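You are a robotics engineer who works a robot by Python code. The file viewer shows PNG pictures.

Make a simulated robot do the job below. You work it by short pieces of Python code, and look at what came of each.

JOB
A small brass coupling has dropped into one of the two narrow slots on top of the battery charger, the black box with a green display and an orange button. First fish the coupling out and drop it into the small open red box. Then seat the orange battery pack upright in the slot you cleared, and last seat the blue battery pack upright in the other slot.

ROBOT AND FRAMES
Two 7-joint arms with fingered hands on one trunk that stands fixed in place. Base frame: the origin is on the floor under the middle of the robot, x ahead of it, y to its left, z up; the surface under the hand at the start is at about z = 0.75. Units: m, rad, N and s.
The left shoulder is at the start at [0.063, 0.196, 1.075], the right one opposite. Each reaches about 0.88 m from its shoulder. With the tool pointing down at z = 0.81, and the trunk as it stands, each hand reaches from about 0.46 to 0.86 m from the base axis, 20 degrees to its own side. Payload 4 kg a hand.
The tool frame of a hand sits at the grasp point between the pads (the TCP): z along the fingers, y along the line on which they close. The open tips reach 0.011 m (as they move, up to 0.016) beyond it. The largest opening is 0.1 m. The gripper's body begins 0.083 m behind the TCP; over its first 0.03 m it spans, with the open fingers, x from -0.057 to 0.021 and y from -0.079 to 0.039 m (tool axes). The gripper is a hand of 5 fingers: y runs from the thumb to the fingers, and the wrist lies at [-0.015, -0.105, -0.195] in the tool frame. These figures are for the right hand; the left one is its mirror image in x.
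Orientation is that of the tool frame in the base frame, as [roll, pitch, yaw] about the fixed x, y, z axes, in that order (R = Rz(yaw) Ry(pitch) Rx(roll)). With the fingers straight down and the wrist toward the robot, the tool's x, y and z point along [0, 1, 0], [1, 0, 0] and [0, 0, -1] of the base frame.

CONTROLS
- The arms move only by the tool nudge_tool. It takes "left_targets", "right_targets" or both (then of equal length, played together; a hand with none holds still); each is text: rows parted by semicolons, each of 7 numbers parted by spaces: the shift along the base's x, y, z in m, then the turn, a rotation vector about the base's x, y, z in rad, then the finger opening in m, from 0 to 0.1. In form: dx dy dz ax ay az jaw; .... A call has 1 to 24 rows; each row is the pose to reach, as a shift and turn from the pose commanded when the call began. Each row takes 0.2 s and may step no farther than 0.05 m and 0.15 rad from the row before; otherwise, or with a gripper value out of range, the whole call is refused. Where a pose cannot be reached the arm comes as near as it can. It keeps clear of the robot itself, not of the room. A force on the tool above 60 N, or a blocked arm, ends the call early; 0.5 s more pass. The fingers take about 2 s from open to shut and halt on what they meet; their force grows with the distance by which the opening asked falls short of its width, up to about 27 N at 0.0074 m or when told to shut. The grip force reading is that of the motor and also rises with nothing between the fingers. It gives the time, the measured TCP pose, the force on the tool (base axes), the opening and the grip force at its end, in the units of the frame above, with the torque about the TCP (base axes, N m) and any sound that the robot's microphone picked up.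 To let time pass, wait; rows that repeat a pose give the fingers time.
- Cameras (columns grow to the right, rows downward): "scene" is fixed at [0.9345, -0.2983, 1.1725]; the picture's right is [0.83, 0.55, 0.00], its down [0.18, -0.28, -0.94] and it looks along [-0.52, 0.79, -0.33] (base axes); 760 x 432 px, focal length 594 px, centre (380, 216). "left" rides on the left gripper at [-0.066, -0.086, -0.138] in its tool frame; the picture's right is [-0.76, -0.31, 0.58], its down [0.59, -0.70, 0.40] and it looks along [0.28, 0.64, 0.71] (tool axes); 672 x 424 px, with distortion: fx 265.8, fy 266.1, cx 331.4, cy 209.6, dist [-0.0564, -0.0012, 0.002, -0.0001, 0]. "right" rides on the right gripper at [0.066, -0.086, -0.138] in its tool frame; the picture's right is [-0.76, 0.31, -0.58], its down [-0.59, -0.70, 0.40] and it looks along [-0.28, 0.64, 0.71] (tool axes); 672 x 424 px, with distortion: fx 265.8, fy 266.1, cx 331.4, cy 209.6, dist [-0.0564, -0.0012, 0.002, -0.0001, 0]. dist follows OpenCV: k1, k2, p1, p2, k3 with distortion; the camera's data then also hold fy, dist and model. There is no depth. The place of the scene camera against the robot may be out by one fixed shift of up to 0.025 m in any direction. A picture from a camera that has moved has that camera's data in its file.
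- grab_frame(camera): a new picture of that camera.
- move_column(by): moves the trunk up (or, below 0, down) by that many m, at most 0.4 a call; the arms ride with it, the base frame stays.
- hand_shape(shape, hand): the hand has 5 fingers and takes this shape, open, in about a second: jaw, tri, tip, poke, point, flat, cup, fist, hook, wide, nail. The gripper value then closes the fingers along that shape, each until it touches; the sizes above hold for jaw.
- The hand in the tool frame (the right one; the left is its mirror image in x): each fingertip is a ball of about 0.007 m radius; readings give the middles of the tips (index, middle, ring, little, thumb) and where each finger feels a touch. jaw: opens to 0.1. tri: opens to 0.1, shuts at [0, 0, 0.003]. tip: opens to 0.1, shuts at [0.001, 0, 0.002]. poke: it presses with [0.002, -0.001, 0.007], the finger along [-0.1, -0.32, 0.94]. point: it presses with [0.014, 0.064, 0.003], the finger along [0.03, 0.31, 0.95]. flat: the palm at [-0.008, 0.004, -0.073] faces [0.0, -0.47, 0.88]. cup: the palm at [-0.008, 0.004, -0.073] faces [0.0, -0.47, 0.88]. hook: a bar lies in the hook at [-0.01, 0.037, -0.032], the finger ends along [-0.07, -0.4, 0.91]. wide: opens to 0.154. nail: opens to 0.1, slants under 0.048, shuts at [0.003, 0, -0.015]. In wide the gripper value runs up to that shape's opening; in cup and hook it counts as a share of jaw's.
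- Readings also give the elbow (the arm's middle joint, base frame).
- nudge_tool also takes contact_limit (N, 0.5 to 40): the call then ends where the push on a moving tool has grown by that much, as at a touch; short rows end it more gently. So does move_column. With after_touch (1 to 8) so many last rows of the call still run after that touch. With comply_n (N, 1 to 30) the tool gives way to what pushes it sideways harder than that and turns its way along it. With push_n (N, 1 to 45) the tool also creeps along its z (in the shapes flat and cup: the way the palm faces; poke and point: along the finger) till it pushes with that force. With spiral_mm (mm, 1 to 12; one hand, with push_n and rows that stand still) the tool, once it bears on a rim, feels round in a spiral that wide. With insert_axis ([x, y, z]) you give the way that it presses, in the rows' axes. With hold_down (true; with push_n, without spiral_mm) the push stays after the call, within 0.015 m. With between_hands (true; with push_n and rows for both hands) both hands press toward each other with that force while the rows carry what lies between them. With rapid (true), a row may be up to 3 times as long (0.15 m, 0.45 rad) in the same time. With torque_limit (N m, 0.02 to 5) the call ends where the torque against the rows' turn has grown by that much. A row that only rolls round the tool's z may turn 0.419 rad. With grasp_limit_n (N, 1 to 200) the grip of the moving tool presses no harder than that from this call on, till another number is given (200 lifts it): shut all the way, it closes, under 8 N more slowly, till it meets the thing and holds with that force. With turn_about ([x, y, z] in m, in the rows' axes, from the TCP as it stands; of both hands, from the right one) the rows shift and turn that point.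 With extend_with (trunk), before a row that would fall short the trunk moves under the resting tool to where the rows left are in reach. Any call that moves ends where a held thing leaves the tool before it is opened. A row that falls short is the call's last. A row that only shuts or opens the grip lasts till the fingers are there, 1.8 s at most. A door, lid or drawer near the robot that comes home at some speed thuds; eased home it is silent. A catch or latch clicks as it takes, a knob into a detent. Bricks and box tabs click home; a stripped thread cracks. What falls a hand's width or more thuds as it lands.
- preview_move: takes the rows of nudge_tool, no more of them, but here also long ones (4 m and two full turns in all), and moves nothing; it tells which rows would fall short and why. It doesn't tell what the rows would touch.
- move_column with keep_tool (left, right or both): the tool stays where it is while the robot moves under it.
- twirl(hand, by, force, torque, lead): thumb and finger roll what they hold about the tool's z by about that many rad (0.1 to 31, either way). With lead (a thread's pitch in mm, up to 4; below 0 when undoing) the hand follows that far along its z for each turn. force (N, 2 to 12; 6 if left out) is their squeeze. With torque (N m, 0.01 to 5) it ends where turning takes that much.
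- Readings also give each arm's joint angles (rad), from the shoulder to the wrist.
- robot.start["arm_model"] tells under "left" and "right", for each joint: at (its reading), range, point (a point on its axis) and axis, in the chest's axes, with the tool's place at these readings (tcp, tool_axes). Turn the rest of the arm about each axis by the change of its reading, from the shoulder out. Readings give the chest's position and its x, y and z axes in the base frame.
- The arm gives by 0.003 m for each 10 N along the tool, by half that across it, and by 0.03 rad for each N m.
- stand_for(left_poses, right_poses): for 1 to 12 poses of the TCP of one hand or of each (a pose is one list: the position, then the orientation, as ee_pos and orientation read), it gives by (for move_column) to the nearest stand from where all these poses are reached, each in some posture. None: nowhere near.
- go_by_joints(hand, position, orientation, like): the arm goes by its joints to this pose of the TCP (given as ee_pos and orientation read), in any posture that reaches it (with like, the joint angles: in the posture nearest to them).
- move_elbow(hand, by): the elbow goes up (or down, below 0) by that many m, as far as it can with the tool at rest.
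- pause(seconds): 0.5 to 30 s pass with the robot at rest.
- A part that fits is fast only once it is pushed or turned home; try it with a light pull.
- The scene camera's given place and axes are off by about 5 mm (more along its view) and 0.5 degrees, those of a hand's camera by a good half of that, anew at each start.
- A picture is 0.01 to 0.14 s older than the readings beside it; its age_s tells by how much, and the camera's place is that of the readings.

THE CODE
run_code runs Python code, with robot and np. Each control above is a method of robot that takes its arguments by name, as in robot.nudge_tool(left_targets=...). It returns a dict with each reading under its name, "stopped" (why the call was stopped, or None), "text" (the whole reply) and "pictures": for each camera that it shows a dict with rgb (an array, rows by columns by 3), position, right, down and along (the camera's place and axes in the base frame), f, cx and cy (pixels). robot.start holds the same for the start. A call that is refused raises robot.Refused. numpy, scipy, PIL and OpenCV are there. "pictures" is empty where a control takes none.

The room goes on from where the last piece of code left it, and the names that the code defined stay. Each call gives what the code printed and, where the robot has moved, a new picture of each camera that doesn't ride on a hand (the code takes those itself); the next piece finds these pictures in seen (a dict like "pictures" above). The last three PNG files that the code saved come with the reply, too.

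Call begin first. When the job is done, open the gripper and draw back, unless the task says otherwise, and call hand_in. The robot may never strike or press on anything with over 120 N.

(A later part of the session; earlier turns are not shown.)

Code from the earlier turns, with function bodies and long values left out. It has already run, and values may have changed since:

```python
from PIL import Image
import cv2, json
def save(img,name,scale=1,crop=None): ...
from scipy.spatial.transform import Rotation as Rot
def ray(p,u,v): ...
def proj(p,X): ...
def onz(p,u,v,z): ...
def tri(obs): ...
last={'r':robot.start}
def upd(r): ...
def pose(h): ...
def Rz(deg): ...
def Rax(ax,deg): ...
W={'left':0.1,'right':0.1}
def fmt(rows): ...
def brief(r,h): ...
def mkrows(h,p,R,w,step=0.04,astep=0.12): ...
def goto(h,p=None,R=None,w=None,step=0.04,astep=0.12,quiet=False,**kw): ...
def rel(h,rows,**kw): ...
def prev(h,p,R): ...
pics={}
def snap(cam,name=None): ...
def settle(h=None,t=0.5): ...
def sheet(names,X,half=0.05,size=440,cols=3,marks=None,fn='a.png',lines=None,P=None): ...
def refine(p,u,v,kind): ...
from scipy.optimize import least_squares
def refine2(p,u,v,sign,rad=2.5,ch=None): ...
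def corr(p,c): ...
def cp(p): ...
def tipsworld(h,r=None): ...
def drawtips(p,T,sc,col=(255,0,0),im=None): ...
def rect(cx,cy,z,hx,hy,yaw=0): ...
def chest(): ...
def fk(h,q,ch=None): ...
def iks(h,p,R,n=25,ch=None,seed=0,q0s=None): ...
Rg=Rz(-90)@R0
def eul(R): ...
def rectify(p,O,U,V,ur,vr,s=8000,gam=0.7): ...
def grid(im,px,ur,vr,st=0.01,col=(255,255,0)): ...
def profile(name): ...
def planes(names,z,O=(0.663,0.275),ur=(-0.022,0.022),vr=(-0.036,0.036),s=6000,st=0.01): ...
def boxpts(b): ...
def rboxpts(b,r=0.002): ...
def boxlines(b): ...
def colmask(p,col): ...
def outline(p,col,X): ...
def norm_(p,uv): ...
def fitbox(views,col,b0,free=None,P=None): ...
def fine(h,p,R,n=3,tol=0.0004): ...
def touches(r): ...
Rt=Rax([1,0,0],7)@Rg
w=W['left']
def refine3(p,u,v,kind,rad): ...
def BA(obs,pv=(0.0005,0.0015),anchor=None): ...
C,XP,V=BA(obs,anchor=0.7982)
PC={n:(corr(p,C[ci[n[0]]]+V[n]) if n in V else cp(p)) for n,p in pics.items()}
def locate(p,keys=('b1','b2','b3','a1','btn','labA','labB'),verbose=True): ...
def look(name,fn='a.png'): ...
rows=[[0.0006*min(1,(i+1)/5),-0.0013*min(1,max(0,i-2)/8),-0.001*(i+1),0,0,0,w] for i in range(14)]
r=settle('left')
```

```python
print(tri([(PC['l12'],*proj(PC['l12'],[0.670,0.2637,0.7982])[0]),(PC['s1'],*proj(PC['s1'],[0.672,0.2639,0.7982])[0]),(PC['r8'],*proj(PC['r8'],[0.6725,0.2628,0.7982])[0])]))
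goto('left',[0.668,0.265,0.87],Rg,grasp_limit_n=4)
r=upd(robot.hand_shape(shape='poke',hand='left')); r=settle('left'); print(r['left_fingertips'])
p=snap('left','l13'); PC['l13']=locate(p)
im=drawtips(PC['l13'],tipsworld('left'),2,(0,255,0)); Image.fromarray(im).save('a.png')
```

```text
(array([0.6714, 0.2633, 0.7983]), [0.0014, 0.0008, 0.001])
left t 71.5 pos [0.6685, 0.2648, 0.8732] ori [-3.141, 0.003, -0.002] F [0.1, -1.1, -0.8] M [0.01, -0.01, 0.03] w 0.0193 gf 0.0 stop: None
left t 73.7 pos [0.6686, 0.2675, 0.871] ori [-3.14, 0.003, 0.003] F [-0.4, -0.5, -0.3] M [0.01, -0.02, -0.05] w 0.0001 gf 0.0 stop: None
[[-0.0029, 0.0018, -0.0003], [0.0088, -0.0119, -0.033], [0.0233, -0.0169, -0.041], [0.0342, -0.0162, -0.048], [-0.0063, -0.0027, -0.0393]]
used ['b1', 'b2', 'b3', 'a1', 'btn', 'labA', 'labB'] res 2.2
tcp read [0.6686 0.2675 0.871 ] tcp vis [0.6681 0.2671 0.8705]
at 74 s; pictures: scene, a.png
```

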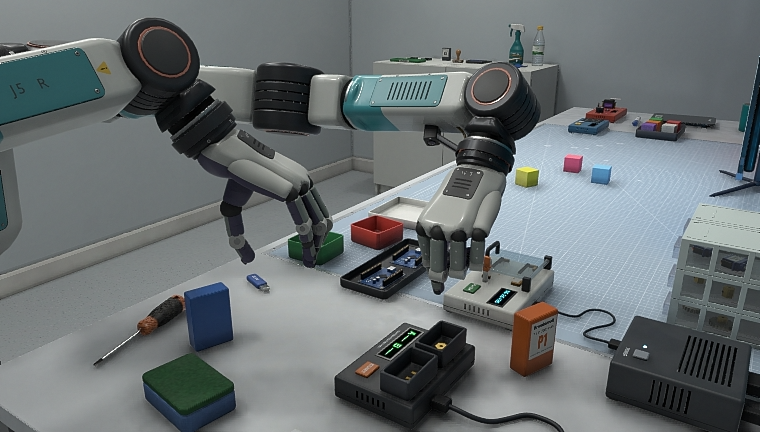

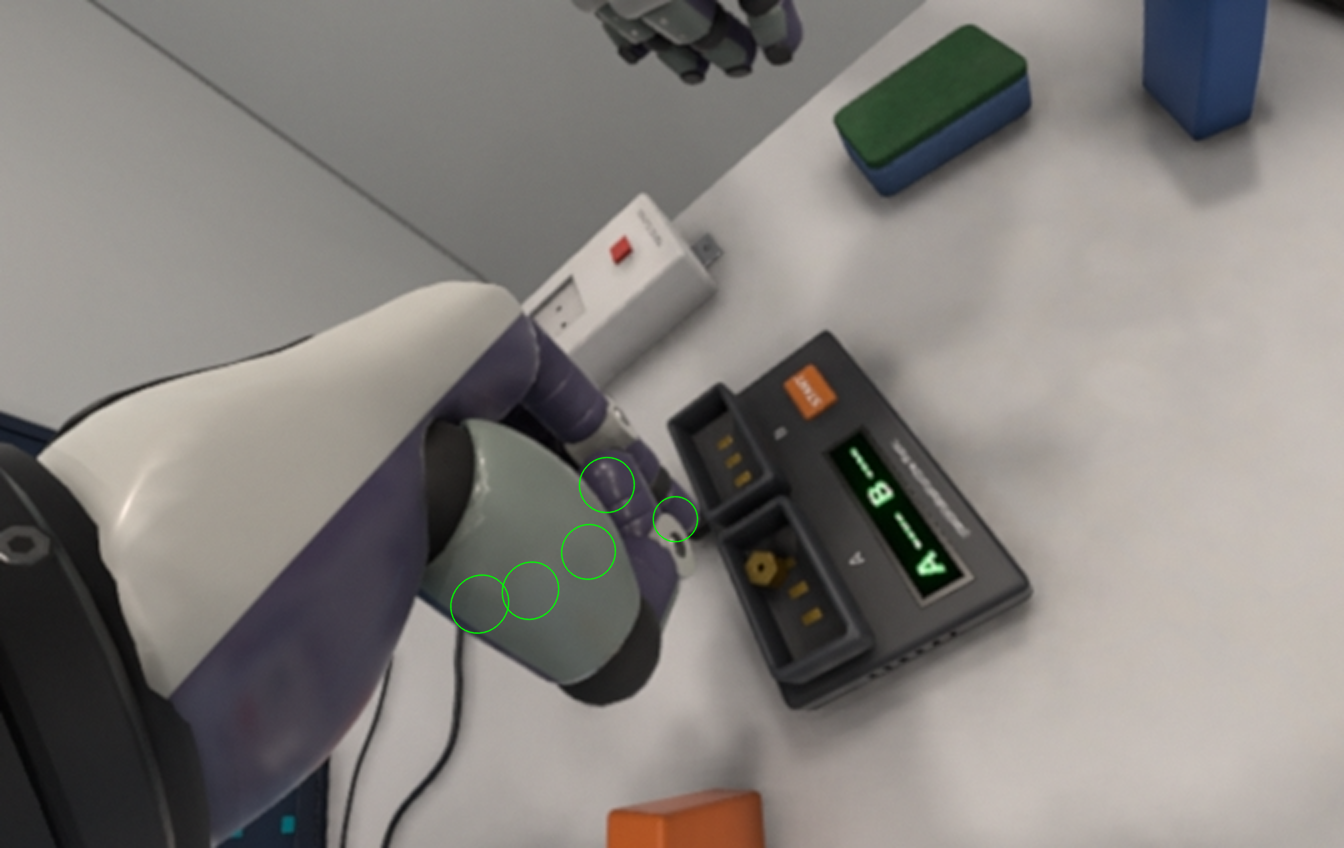

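```python
w=0.0
goto('left',[0.6722,0.2625,0.835],Rg,w=0)
goto('left',[0.6722,0.2625,0.815],Rg,step=0.005,contact_limit=2); r=settle('left')
p=snap('left','l14'); q=locate(p); tw=q['tcp_vis']+p['R']@np.array(r['left_fingertips'][0]); print('ball',tw)
d=np.array([0.6693,0.2607])-tw[:2]; print(d)
d=np.clip(d,-0.002,0.002)
rows=[[d[0],d[1],-0.004,0,0,0,0]]+[[d[0],d[1],-0.004-0.0005*(i+1),0,0,0,0] for i in range(18)]
r=rel('left',rows,contact_limit=1.5); print(touches(r)); r=settle('left'); print(touches(r),r['left_fingertips'][0])
p=snap('left','l14'); PC['l14']=q=locate(p); print('ball',q['tcp_vis']+p['R']@np.array(r['left_fingertips'][0]))
def views3(ln,fn='b.png',X=[0.663,0.275,0.797]):
    snap('scene','s1'); snap('right','r8'); PC['s1']=cp(pics['s1']); PC['r8']=cp(pics['r8'])
    sheet([ln,'s1','r8'],X,0.04,P=PC,fn=fn,size=480)
views3('l14')
```

```text
left t 74.6 pos [0.6697, 0.2626, 0.8344] ori [-3.139, 0.001, 0.001] F [0.1, -1.2, -0.2] M [0.08, -0.01, -0.01] w 0.0001 gf 0.1 stop: None
left t 75.8 pos [0.674, 0.2646, 0.8168] ori [-3.141, 0.003, 0.001] F [-0.7, -0.1, -0.2] M [-0.03, -0.02, -0.01] w 0.0001 gf 0.0 stop: None
left t 76.3 pos [0.6745, 0.2612, 0.8168] ori [-3.139, 0.003, -0.001] F [-0.5, 0.7, -0.1] M [0.0, 0.02, 0.03] w 0.0001 gf 0.0 stop: None
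used ['b1', 'b2', 'b3', 'a1', 'btn', 'labA', 'labB'] res 4.0
tcp read [0.6745 0.2612 0.8168] tcp vis [0.6736 0.2609 0.8164]
ball [0.6707 0.2591 0.8167]
[-0.0014  0.0016]
left t 80.5 pos [0.6737, 0.2641, 0.8053] ori [3.135, -0.002, -0.001] F [-0.9, 0.0, 0.6] M [0.0, 0.01, 0.04] w 0.0001 gf 0.0 stop: None
['left_touch: [[-0.0043, 0.0048, 0.008], -, -, -, -]']
left t 81.0 pos [0.6731, 0.2641, 0.8042] ori [3.135, -0.002, -0.001] F [0.0, -0.4, 0.9] M [-0.02, -0.04, 0.01] w 0.0001 gf 0.1 stop: None
['left_mean force: [-0.19, -0.08, 0.07]', 'left_touch: [[-0.0019, 0.0035, 0.0071], -, -, -, -]', 'right_mean force: [-0.21, 0.28, 0.0]'] [-0.0029, 0.0018, -0.0003]
used ['b1', 'b2', 'b3', 'a1', 'btn', 'labA', 'labB'] res 13.7
tcp read [0.6731 0.2641 0.8042] tcp vis [0.6723 0.2633 0.8048]
ball [0.6694 0.2615 0.8051]
at 81 s; pictures: scene, b.png
```

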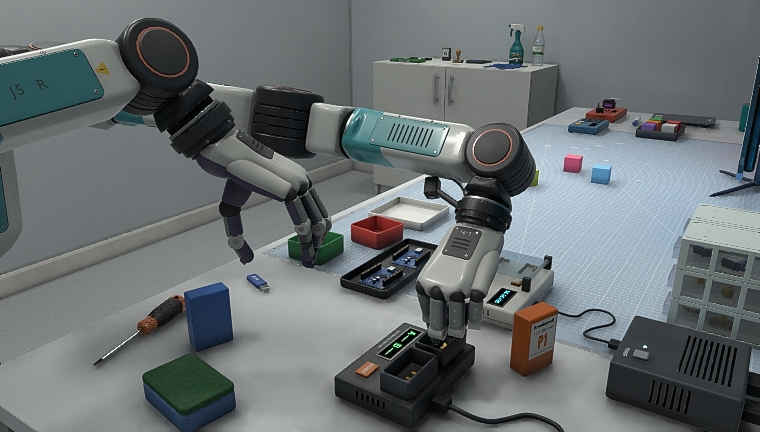

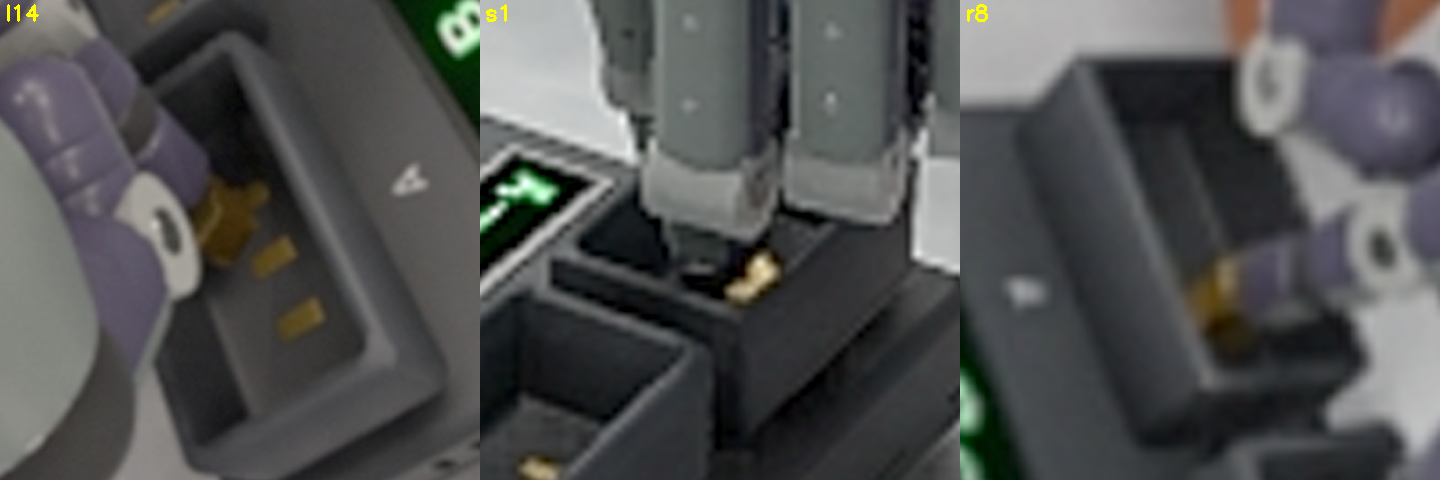

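```python
r=rel('left',[[0,0,-0.0003*(i+1),0,0,0,0] for i in range(4)],contact_limit=1.5); r=settle('left'); print(touches(r))
r=rel('left',[[-0.0005*(i+1),0.0006*(i+1),0,0,0,0,0] for i in range(8)],contact_limit=4); r=settle('left'); print(touches(r))
p=snap('left','l15'); PC['l15']=q=locate(p,('b1','b2','btn','labA','labB')); print('ball',q['tcp_vis']+p['R']@np.array(r['left_fingertips'][0]))
views3('l15')
```

```text
left t 81.9 pos [0.6731, 0.2639, 0.8044] ori [3.135, -0.002, -0.001] F [0.2, -0.7, 0.0] M [0.01, 0.02, -0.02] w 0.0001 gf 0.1 stop: None
left t 82.4 pos [0.6732, 0.2644, 0.8042] ori [3.135, -0.002, 0.0] F [-0.2, 0.0, 0.2] M [-0.01, -0.02, -0.02] w 0.0001 gf 0.0 stop: None
['left_mean force: [0.24, -0.35, 0.65]', 'left_touch: [[-0.0034, 0.0009, 0.0071], -, -, -, -]', 'right_mean force: [-0.27, 0.19, -0.03]']
left t 84.4 pos [0.6696, 0.2687, 0.8032] ori [3.135, -0.002, -0.001] F [0.4, -0.7, 2.0] M [-0.02, -0.01, 0.0] w 0.0001 gf 0.0 stop: None
left t 84.9 pos [0.6691, 0.2668, 0.803] ori [3.135, -0.002, -0.001] F [0.5, -0.9, 2.4] M [-0.01, 0.02, 0.03] w 0.0001 gf 0.0 stop: None
['left_mean force: [0.14, -0.91, 1.48]', 'left_touch: [[-0.0019, 0.0021, 0.0069], -, -, -, -]', 'right_mean force: [0.16, 0.03, 0.01]']
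used ['b2', 'btn', 'labB'] res 2.7
tcp read [0.6691 0.2668 0.803 ] tcp vis [0.6676 0.2658 0.8029]
ball [0.6645 0.264  0.8035]
at 85 s; pictures: scene, b.png
```

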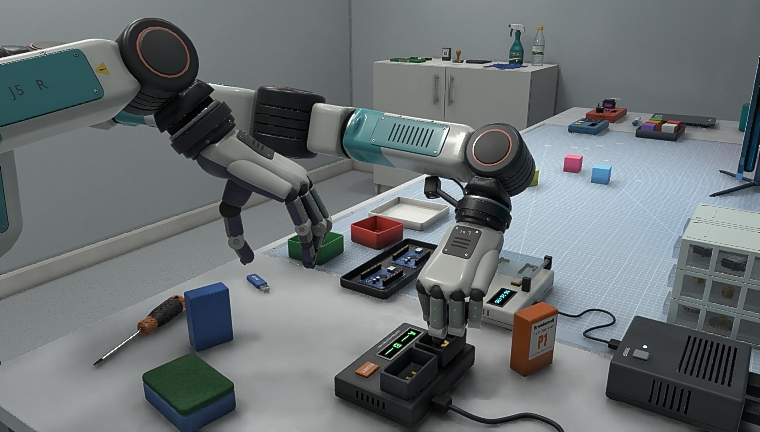

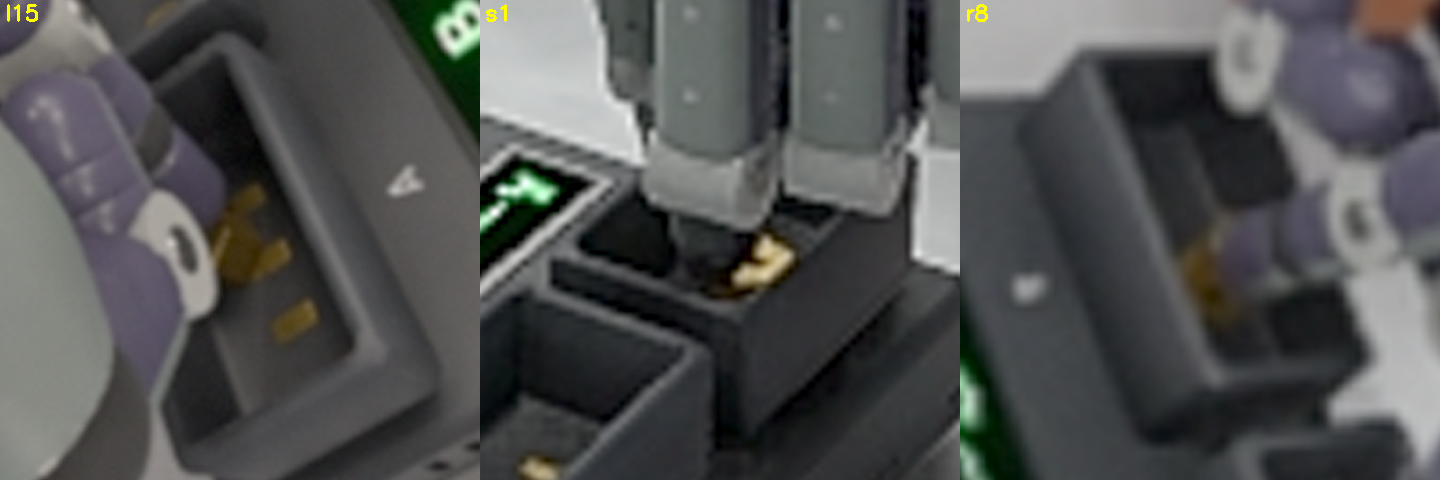

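```python
def inspect(name,w):
    rel('left',[[0,0,0.003,0,0,0,w],[0,0,0.01,0,0,0,w],[0,0,0.03,0,0,0,w]])
    goto('left',[0.685,0.262,0.855],None); settle()
    p=snap('left',name); PC[name]=locate(p,('b1','b2','b3','btn','labA','labB'))
    snap('scene','s1'); snap('right','r8'); PC['s1']=cp(pics['s1']); PC['r8']=cp(pics['r8'])
    Image.fromarray(planes([name,'s1','r8'],0.7982,O=(0.663,0.2754),s=10000,st=0.005)).save('a.png')
inspect('l16',0)
```

```text
left t 86.0 pos [0.6698, 0.2675, 0.8321] ori [3.137, -0.002, -0.002] F [-0.7, -0.4, -0.6] M [-0.01, -0.01, 0.01] w 0.0001 gf 0.1 stop: None
left t 86.7 pos [0.6841, 0.2644, 0.8552] ori [3.132, -0.002, 0.001] F [1.1, -0.2, -0.8] M [-0.02, 0.02, 0.03] w 0.0001 gf 0.0 stop: None
used ['b1', 'b2', 'b3', 'btn', 'labA', 'labB'] res 4.2
tcp read [0.6841 0.2639 0.8556] tcp vis [0.6829 0.2638 0.8561]
at 87 s; pictures: scene, a.png
```

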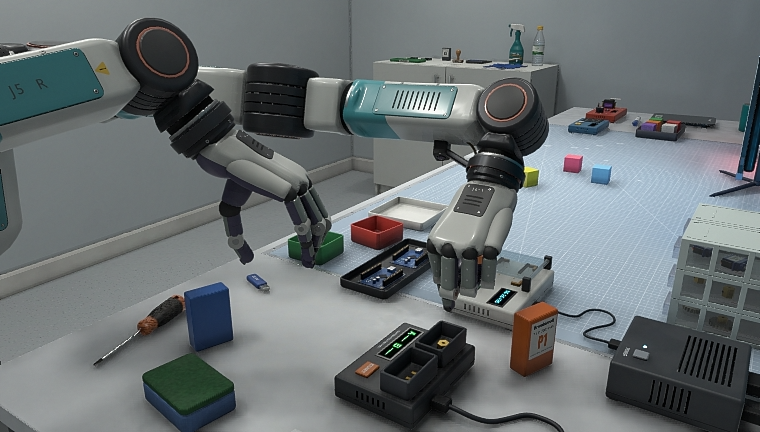

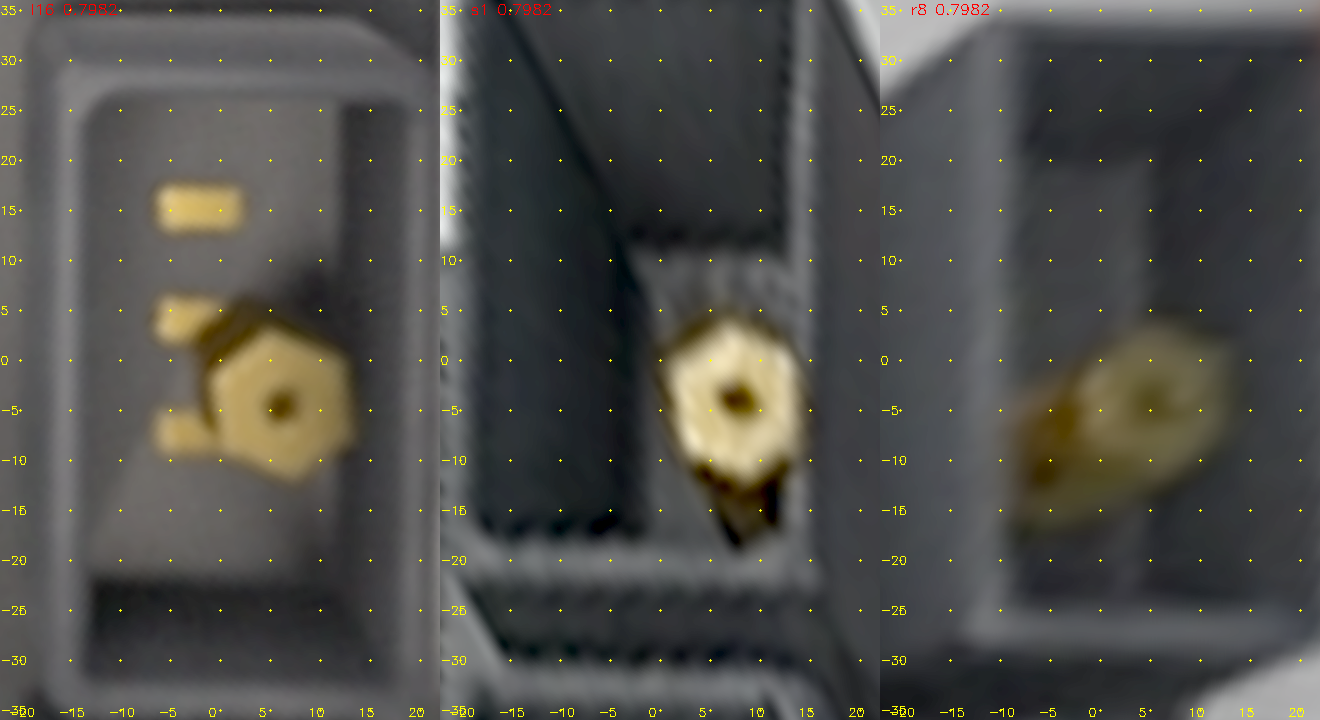

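```python
def poke_at(bx,by):
    ti=np.array([-0.0027,0.0018,0])
    tg=np.array([bx,by,0])-Rg@ti+[0.0008,0.0004,0]
    goto('left',[tg[0],tg[1],0.84],Rg,w=0,quiet=True); settle()
    goto('left',[tg[0],tg[1],0.822],Rg,step=0.004,quiet=True); r=settle()
    for zz in (0.811,):
        p=snap('left'); q=locate(p,('b1','b2','btn','labA','labB'),False); tw=q['tcp_vis']+p['R']@ti; print('ball',tw)
        d=np.clip(np.array([bx,by])-tw[:2],-0.002,0.002)*0.7
        r=rel('left',[[d[0],d[1],(zz-tw[2])*(i+1)/4,0,0,0,0] for i in range(4)],contact_limit=2); r=settle()
    p=snap('left'); q=locate(p,('b1','b2','btn','labA','labB'),False); tw=q['tcp_vis']+p['R']@ti; print('ball',tw)
    d=np.clip(np.array([bx,by])-tw[:2],-0.0015,0.0015)*0.5
    r=rel('left',[[d[0],d[1],-0.002-0.0004*(i+1),0,0,0,0] for i in range(20)],contact_limit=1.5); r=settle('left'); print(touches(r))
    p=snap('left','lx'); PC['lx']=q=locate(p,('b1','b2','btn','labA','labB'),False); tw=q['tcp_vis']+p['R']@ti; print('ball',tw, 'read',p['tcp']+p['R']@ti)
poke_at(0.6703,0.2722)
views3('lx')
```

```text
ball [0.6713 0.2709 0.8231]
left t 91.8 pos [0.6744, 0.2735, 0.8069] ori [3.14, 0.005, -0.001] F [-0.7, 0.5, 0.3] M [0.0, -0.01, 0.01] w 0.0001 gf 0.1 stop: None
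Traceback (most recent call last):
  File "code31", line 15, in <module>
    poke_at(0.6703,0.2722)
    ~~~~~~~^^^^^^^^^^^^^^^
  File "code31", line 11, in poke_at
    p=snap('left'); q=locate(p,('b1','b2','btn','labA','labB'),False); tw=q['tcp_vis']+p['R']@ti; print('ball',tw)
                      ~~~~~~^^^^^^^^^^^^^^^^^^^^^^^^^^^^^^^^^^^^^^^^^
  File "code23", line 13, in locate
    s_=least_squares(f,np.zeros(6),loss='soft_l1',x_scale=0.001); qq=corr(q,s_.x)
  File "code23", line 12, in f
    qq=corr(q,v); return np.r_[np.concatenate([(proj(qq,XP[k])[0]-o[k])/0.2 for k in o]),v[:3]/0.0007,v[3:]/0.001]
                               ~~~~~~~~~~~~~~^^^^^^^^^^^^^^^^^^^^^^^^^^^^^^^^^^^^^^^^^^^
ValueError: need at least one array to concatenate
at 92 s; pictures: scene
```

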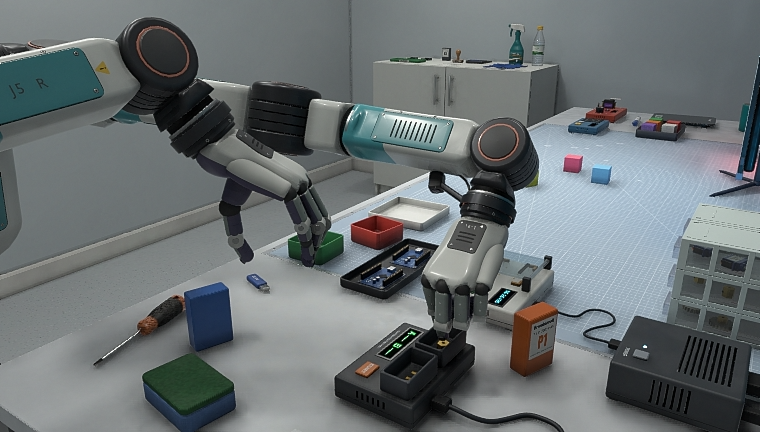

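```python
r=settle('left',1.0); print(touches(r), r['chest position'])
p=snap('left','lx'); q=cp(p)
im=cv2.resize(np.asarray(p['rgb']).astype(np.uint8),None,fx=4,fy=4,interpolation=cv2.INTER_CUBIC)
for k in ('b1','b2','b3','a1','btn','labA','labB'):
    u=(proj(q,XP[k])[0]+0.5)*4-0.5; cv2.circle(im,(int(u[0]),int(u[1])),3,(255,0,0),-1)
Image.fromarray(im[400:1500,1100:2200]).save('a.png')
```

```text
left t 93.3 pos [0.6735, 0.2739, 0.808] ori [3.14, 0.005, -0.001] F [-0.5, 0.6, 0.0] M [0.01, -0.01, 0.02] w 0.0001 gf 0.0 stop: None
['left_mean force: [-0.3, 0.15, 0.18]', 'right_mean force: [0.01, 0.04, 0.13]'] [0.0456, -0.0004, 1.07]
at 93 s; pictures: scene, a.png
```

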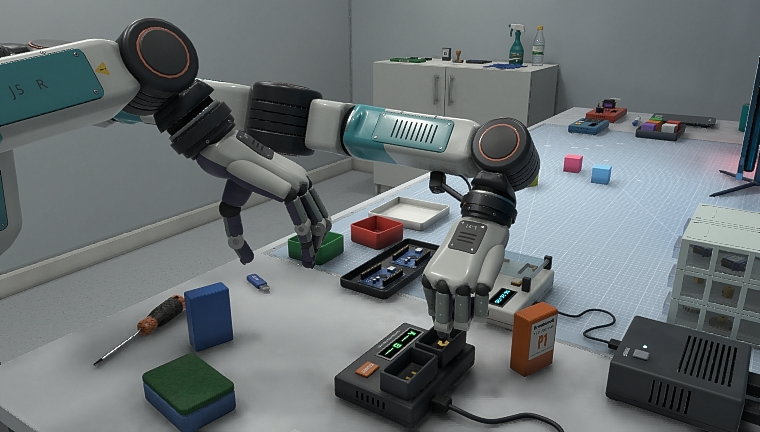

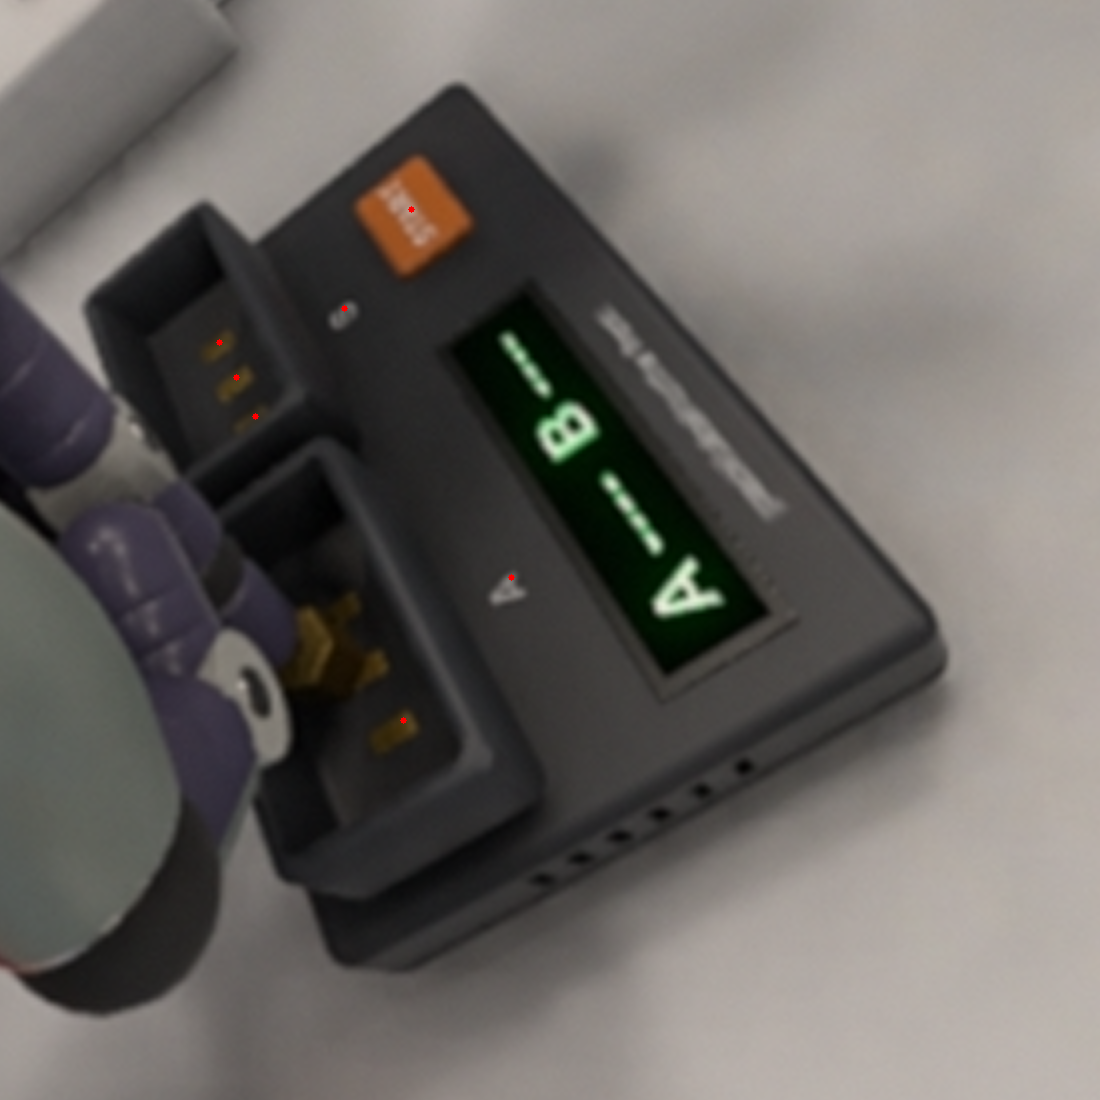

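```python
FR={'b1':('gold',0.0058),'b2':('gold',0.0058),'b3':('gold',0.0058),'a1':('gold',0.0058),'labA':('white',0.006),'labB':('white',0.006),'gA':('green',0.0075),'gB':('green',0.0075)}
def feat(q,k,uv):
    d=np.dot(XP[k]-q['position'],q['along'])
    try: return refine(q,*uv,k) if k=='btn' else refine3(q,*uv,FR[k][0],FR[k][1]*266/d)
    except Exception: return None
g0={'gA':tri([(PC['l3'],550.5,351),(PC['r1'],24.5,186),(PC['l5'],462,289)])[0],'gB':tri([(PC['l3'],580.5,311),(PC['r1'],62,209),(PC['l5'],439.5,254.5)])[0]}
for k,X in g0.items():
    XP[k]=X
    o=[(PC[n],*feat(PC[n],k,proj(PC[n],X)[0])) for n in ['r1','r2','r3','l2','l3','l4','l5','l6','l7','l8']]
    t=tri(o); XP[k]=t[0]; print(k,t)
def locate(p,keys=('b2','b3','a1','btn','labA','labB','gA','gB'),verbose=True):
    q=cp(p); qq=q; v=np.zeros(6)
    for tol,ks in ((7,[k for k in keys if k in('btn','labA','labB','gA','gB')]),(1.5,keys)):
        o={}
        for k in ks:
            uv=proj(qq,XP[k])[0]
            if not(10<uv[0]<660 and 10<uv[1]<414): continue
            r_=feat(qq,k,uv)
            if r_ and np.hypot(*(np.array(r_)-uv))<tol: o[k]=np.array(r_)
        if not o: print('no marks'); break
        def f(v):
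            qq=corr(q,v); return np.r_[np.concatenate([(proj(qq,XP[k])[0]-o[k])/0.2 for k in o]),v[:3]/0.0015,v[3:]/0.003]
        s_=least_squares(f,v,loss='soft_l1',x_scale=0.001); v=s_.x; qq=corr(q,v)
    Rc=np.stack([q['right'],q['down'],q['along']],1); Rn=np.stack([qq['right'],qq['down'],qq['along']],1)
    # tcp in the camera frame: fixed mean value
    t=qq['position']+Rn@TCPC[p['cam']]; qq['tcp_vis']=t; qq['R_vis']=Rn@RCT[p['cam']]
    if verbose and o: print('used',list(o),'res',np.abs(s_.fun[:-6]).max().round(1),'tcp read',p['tcp'],'vis',t)
    return qq
TCPC={};RCT={}
for c in('left','right'):
    L=[];RR=[]
    for n,p in pics.items():
        if p['cam']==c:
            q=cp(p); Rc=np.stack([q['right'],q['down'],q['along']],1); L.append(Rc.T@(p['tcp']-q['position'])); RR.append(Rc.T@p['R'])
    TCPC[c]=np.mean(L,0); RCT[c]=Rot.from_matrix(RR).mean().as_matrix(); print(c,TCPC[c],np.std(L,0))
for n in ['l7','l8','l9','l10','l11','l12','l13','l14','l15','l16','lx']:
    print(n,end=' '); PC[n]=locate(pics[n])
```

```text
gA (array([0.613 , 0.2917, 0.7825]), [0.0003, 0.0002, 0.0001, 0.0002, 0.0002, 0.0002, 0.0001, 0.0001, 0.0002, 0.0002])
gB (array([0.6132, 0.2572, 0.7827]), [0.0002, 0.0003, 0.0001, 0.0002, 0.0001, 0.0002, 0.0002, 0.0001, 0.0001, 0.0001])
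left [0.0029 0.0335 0.1672] [0.0007 0.0008 0.0009]
right [-0.0034  0.0307  0.174 ] [0.001  0.0011 0.0007]
l7 used ['b2', 'b3', 'a1', 'btn', 'labA', 'labB', 'gA', 'gB'] res 1.5 tcp read [0.6636 0.2608 0.8285] vis [0.6642 0.2595 0.8276]
l8 used ['b2', 'b3', 'a1', 'btn', 'labA', 'labB', 'gA', 'gB'] res 0.9 tcp read [0.6665 0.2592 0.8156] vis [0.6665 0.2588 0.8154]
l9 used ['b2', 'b3', 'btn', 'labA', 'labB', 'gA', 'gB'] res 1.1 tcp read [0.6626 0.2748 0.8113] vis [0.6619 0.2752 0.8118]
l10 used ['b2', 'b3', 'a1', 'btn', 'labA', 'labB', 'gA', 'gB'] res 2.6 tcp read [0.6634 0.2745 0.7995] vis [0.6631 0.274  0.7998]
l11 used ['b2', 'b3', 'btn', 'labA', 'labB', 'gA', 'gB'] res 1.5 tcp read [0.6628 0.2746 0.8   ] vis [0.6609 0.274  0.8   ]
l12 used ['b2', 'b3', 'a1', 'btn', 'labA', 'labB', 'gA', 'gB'] res 1.4 tcp read [0.6903 0.2562 0.8577] vis [0.689  0.2564 0.8571]
l13 used ['b2', 'b3', 'a1', 'btn', 'labA', 'labB', 'gA', 'gB'] res 1.1 tcp read [0.6686 0.2675 0.871 ] vis [0.6674 0.2674 0.871 ]
l14 used ['b2', 'b3', 'a1', 'btn', 'labA', 'labB', 'gA', 'gB'] res 1.2 tcp read [0.6731 0.2641 0.8042] vis [0.6708 0.2632 0.804 ]
l15 used ['b2', 'b3', 'a1', 'btn', 'labA', 'labB', 'gA', 'gB'] res 1.3 tcp read [0.6691 0.2668 0.803 ] vis [0.6685 0.2677 0.803 ]
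l16 used ['b2', 'b3', 'a1', 'btn', 'labA', 'labB', 'gA', 'gB'] res 1.6 tcp read [0.6841 0.2639 0.8556] vis [0.6825 0.2638 0.8553]
lx used ['b2', 'b3', 'a1', 'btn', 'labA', 'labB', 'gA', 'gB'] res 1.4 tcp read [0.6735 0.2739 0.808 ] vis [0.672  0.2736 0.809 ]
at 93 s; pictures: none, as the robot has not moved
```

```python
ti=np.array([-0.0027,0.0018,0])
def ball(name='lx'):
    p=snap('left',name); PC[name]=q=locate(p,verbose=False); tw=q['tcp_vis']+q['R_vis']@ti; print('ball rel slot',(tw-[0.663,0.2754,0.7982])*1000); return tw
r=rel('left',[[0.001,0.0005,-0.002-0.0004*(i+1),0,0,0,0] for i in range(16)],contact_limit=1.5); r=settle('left'); print(touches(r)); ball()
r=rel('left',[[-0.0005*(i+1),0,0,0,0,0,0] for i in range(8)],contact_limit=4); r=settle('left'); print(touches(r)); ball()
views3('lx')
```

```text
left t 95.4 pos [0.6751, 0.2743, 0.8048] ori [3.14, 0.005, 0.001] F [-0.5, 0.5, 0.7] M [-0.03, 0.01, -0.01] w 0.0001 gf 0.0 stop: stopped in row 8 (left hand): the force on the tool changed by as much as was asked; the commanded pose now lies on the row's line, as far along as the tool got
left t 95.9 pos [0.6752, 0.2745, 0.8051] ori [3.14, 0.005, -0.001] F [0.3, 0.1, -0.2] M [-0.01, -0.02, -0.02] w 0.0001 gf 0.1 stop: None
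['left_mean force: [0.03, 0.15, 0.2]', 'right_mean force: [0.09, 0.09, -0.57]']
ball rel slot [ 7.7852 -3.254   6.9726]
left t 98.1 pos [0.6692, 0.275, 0.806] ori [3.14, 0.005, 0.001] F [-0.3, 0.0, -0.6] M [-0.01, -0.01, 0.01] w 0.0001 gf 0.1 stop: None
left t 98.7 pos [0.6717, 0.2747, 0.8053] ori [3.14, 0.005, -0.002] F [0.6, 0.1, 0.2] M [-0.01, -0.01, -0.03] w 0.0001 gf 0.0 stop: None
['left_mean force: [-0.08, -0.52, 0.39]', 'right_mean force: [0.18, 0.27, 0.09]']
ball rel slot [ 3.6877 -4.8994  6.9039]
at 99 s; pictures: scene, b.png
```

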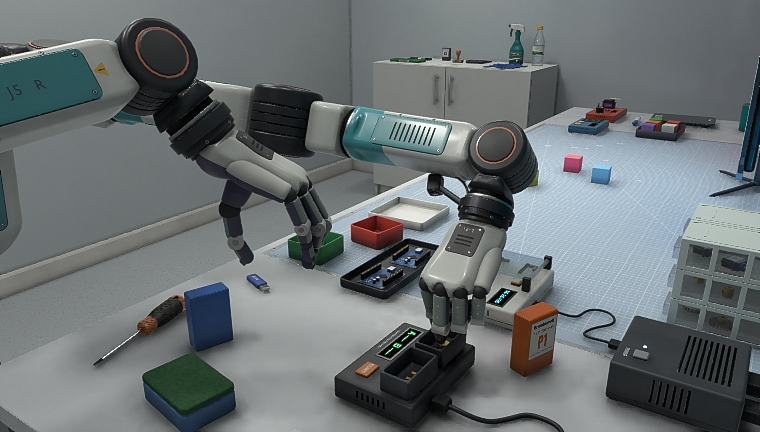

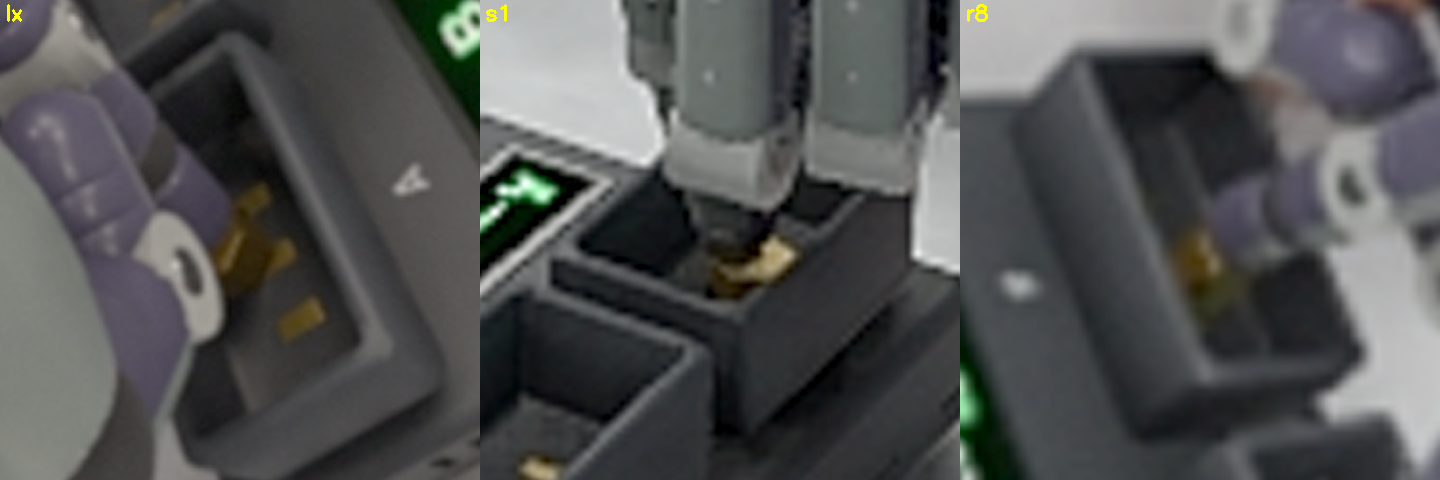

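```python
r=rel('left',[[0.0035,0.0012,0.0005,0,0,0,0]]); settle(); ball()
def press(Ft,maxd=0.004,st=0.0006):
    d=0
    while d<maxd:
        r=upd(robot.nudge_tool(left_targets=fmt([[0,0,-st,0,0,0,W['left']]]))); d+=st
        r=settle(None,0.8); F=r['left_mean force']; print(round(d,4),F,r.get('left_touch'))
        if F[2]>Ft: break
press(1.3); ball()
```

```text
left t 99.3 pos [0.6733, 0.2736, 0.8057] ori [3.14, 0.005, -0.002] F [-1.1, -0.1, -0.3] M [0.01, -0.03, 0.0] w 0.0001 gf 0.0 stop: None
ball rel slot [ 5.9727 -3.3324  7.6275]
0.0006 [0.3, 0.48, 0.61] None
0.0012 [-0.28, -0.36, 0.69] [[-0.0053, 0.0049, 0.008], None, None, None, None]
0.0018 [0.22, -0.17, 1.73] [[-0.0064, 0.0048, 0.0084], None, None, None, None]
ball rel slot [ 5.3856 -1.8803  6.7117]
at 104 s; pictures: scene
```

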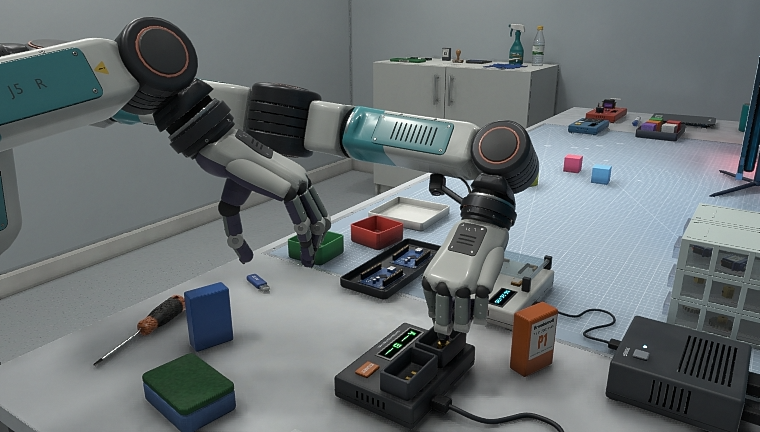

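```python
r=rel('left',[[-0.0005*(i+1),0,0,0,0,0,0] for i in range(8)],contact_limit=4); print(touches(r)); r=settle('left'); print(touches(r)); ball()
views3('lx')
```

```text
left t 105.5 pos [0.6713, 0.2752, 0.8047] ori [3.14, 0.003, 0.001] F [0.8, -0.5, 3.0] M [-0.03, 0.03, 0.01] w 0.0001 gf 0.2 stop: None
['left_touch: [[-0.0051, 0.005, 0.0073], -, -, -, -]']
left t 106.0 pos [0.6714, 0.2752, 0.8046] ori [3.14, 0.005, 0.001] F [-0.6, -1.3, 3.9] M [0.0, -0.03, 0.0] w 0.0001 gf 0.1 stop: None
['left_mean force: [0.67, -0.35, 4.11]', 'left_touch: [[-0.0048, 0.0066, 0.008], -, -, -, -]', 'right_mean force: [0.11, -0.18, -0.15]']
ball rel slot [ 3.2712 -2.3972  6.7401]
at 106 s; pictures: scene, b.png
```

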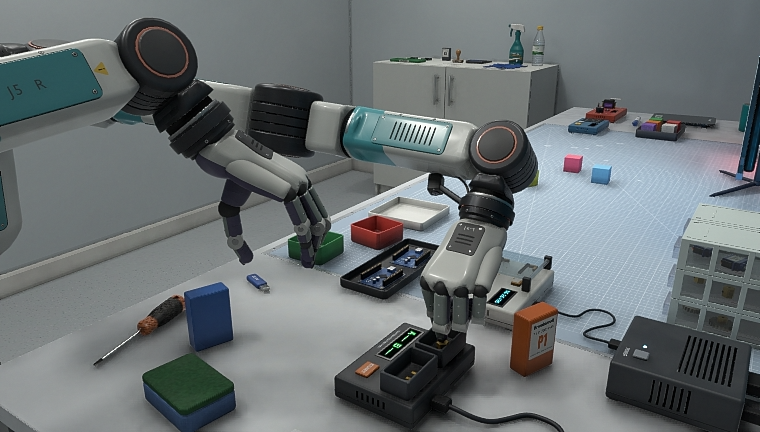

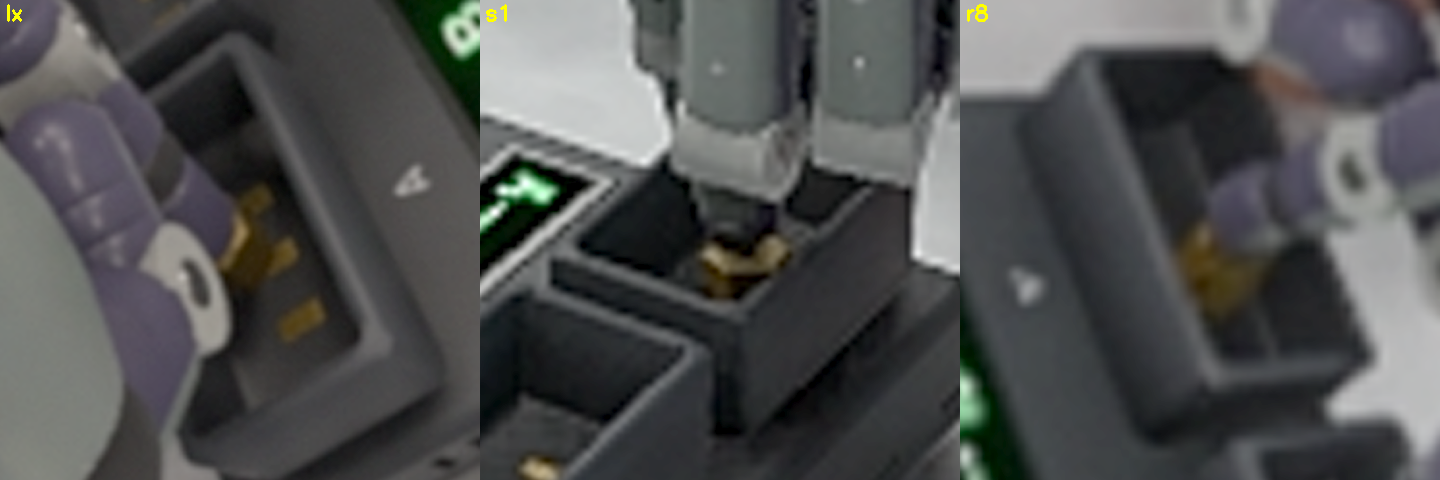

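```python
r=rel('left',[[-0.0005*(i+1),0,0,0,0,0,0] for i in range(6)],contact_limit=4); print(touches(r)); r=settle('left'); print(touches(r)); ball()
views3('lx')
```

```text
left t 108.1 pos [0.6683, 0.2751, 0.804] ori [3.14, 0.003, -0.001] F [0.3, -0.8, 2.2] M [0.01, 0.0, -0.04] w 0.0001 gf 0.1 stop: None
['left_touch: [[-0.0018, 0.0048, 0.0073], -, -, -, -]']
left t 108.6 pos [0.6683, 0.2751, 0.804] ori [3.14, 0.003, -0.001] F [0.5, -0.7, 3.3] M [-0.01, 0.01, -0.03] w 0.0001 gf 0.0 stop: None
['left_mean force: [0.54, -0.27, 3.64]', 'left_touch: [[-0.0028, 0.0046, 0.007], -, -, -, -]', 'right_mean force: [0.23, 0.02, -0.45]']
ball rel slot [-0.0107 -2.8704  6.037 ]
at 109 s; pictures: scene, b.png
```

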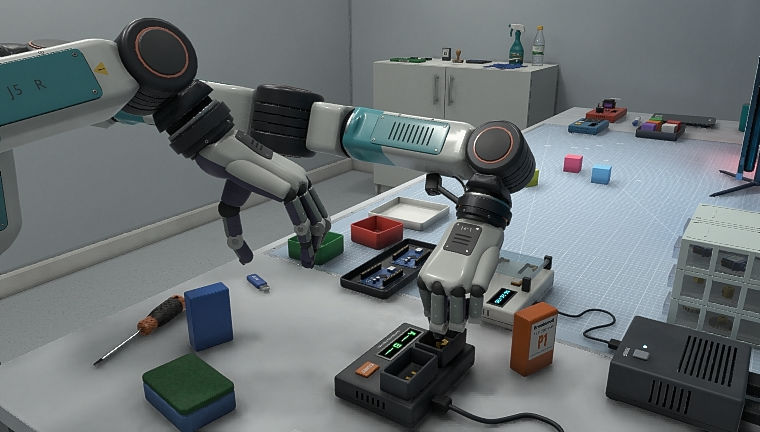

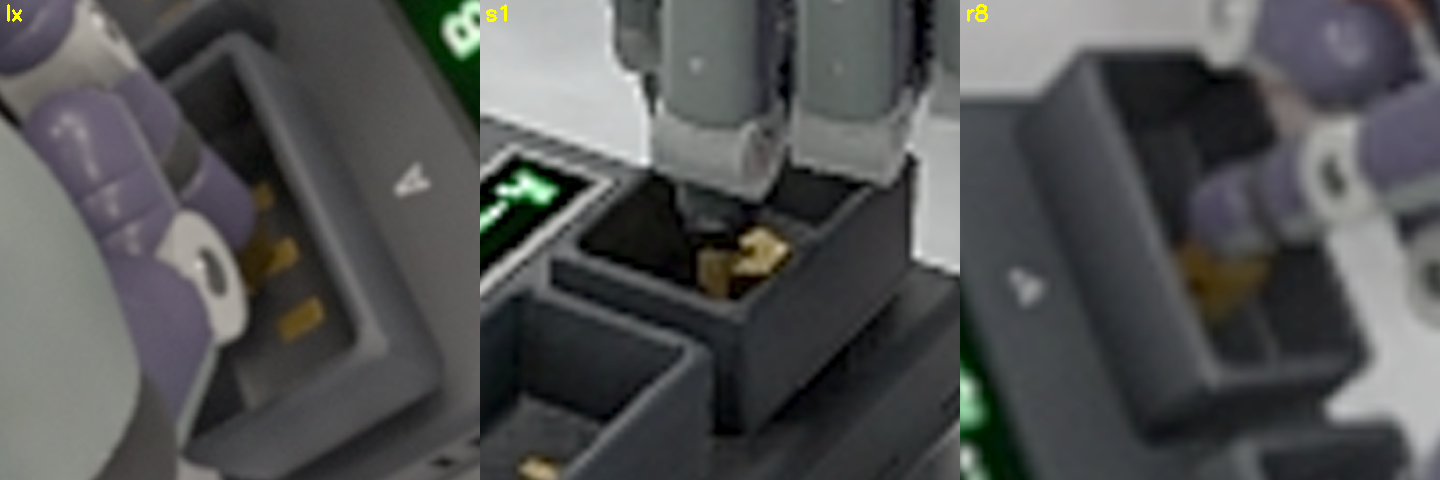

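```python
inspect('l17',0)
goto('left',[0.663,0.30,0.88],Rg)
r=upd(robot.hand_shape(shape='point',hand='left')); r=settle('left'); print(r['left_fingertips'])
p=snap('right','r9'); save(p['rgb'],'b.png',3,(280,0,520,260))
p=snap('left','l18'); PC['l18']=q=locate(p)
im=drawtips(q,q['tcp_vis']+np.array(r['left_fingertips'])@q['R_vis'].T,2,(0,255,0)); Image.fromarray(im).save('c.png')
```

```text
left t 109.6 pos [0.6691, 0.274, 0.833] ori [3.141, 0.003, -0.001] F [0.3, 0.3, -0.2] M [0.02, 0.02, -0.03] w 0.0001 gf 0.0 stop: None
left t 110.4 pos [0.6826, 0.2618, 0.8556] ori [3.14, 0.005, -0.002] F [0.8, 0.5, 0.0] M [0.0, 0.01, 0.01] w 0.0001 gf 0.1 stop: None
used ['b1', 'b2', 'b3', 'btn', 'labA', 'labB'] res 1.3 tcp read [0.683  0.2623 0.8558] vis [0.6822 0.2632 0.8556]
left t 112.5 pos [0.6633, 0.3041, 0.8785] ori [3.141, 0.0, -0.001] F [-0.1, 0.2, -1.0] M [-0.02, 0.0, 0.02] w 0.0001 gf 0.0 stop: None
left t 114.6 pos [0.6635, 0.3016, 0.8794] ori [3.141, 0.0, -0.003] F [0.3, -0.4, -0.3] M [-0.02, 0.02, -0.03] w 0.0931 gf 0.1 stop: None
[[-0.014, 0.0621, -0.004], [0.0097, -0.0195, -0.0446], [0.023, -0.0219, -0.0515], [0.0358, -0.0204, -0.0519], [-0.0185, 0.0299, -0.0238]]
used ['b2', 'b3', 'a1', 'btn', 'labA', 'labB', 'gA', 'gB'] res 0.9 tcp read [0.6635 0.3016 0.8794] vis [0.6618 0.3019 0.8792]
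at 115 s; pictures: scene, a.png, b.png, c.png
```

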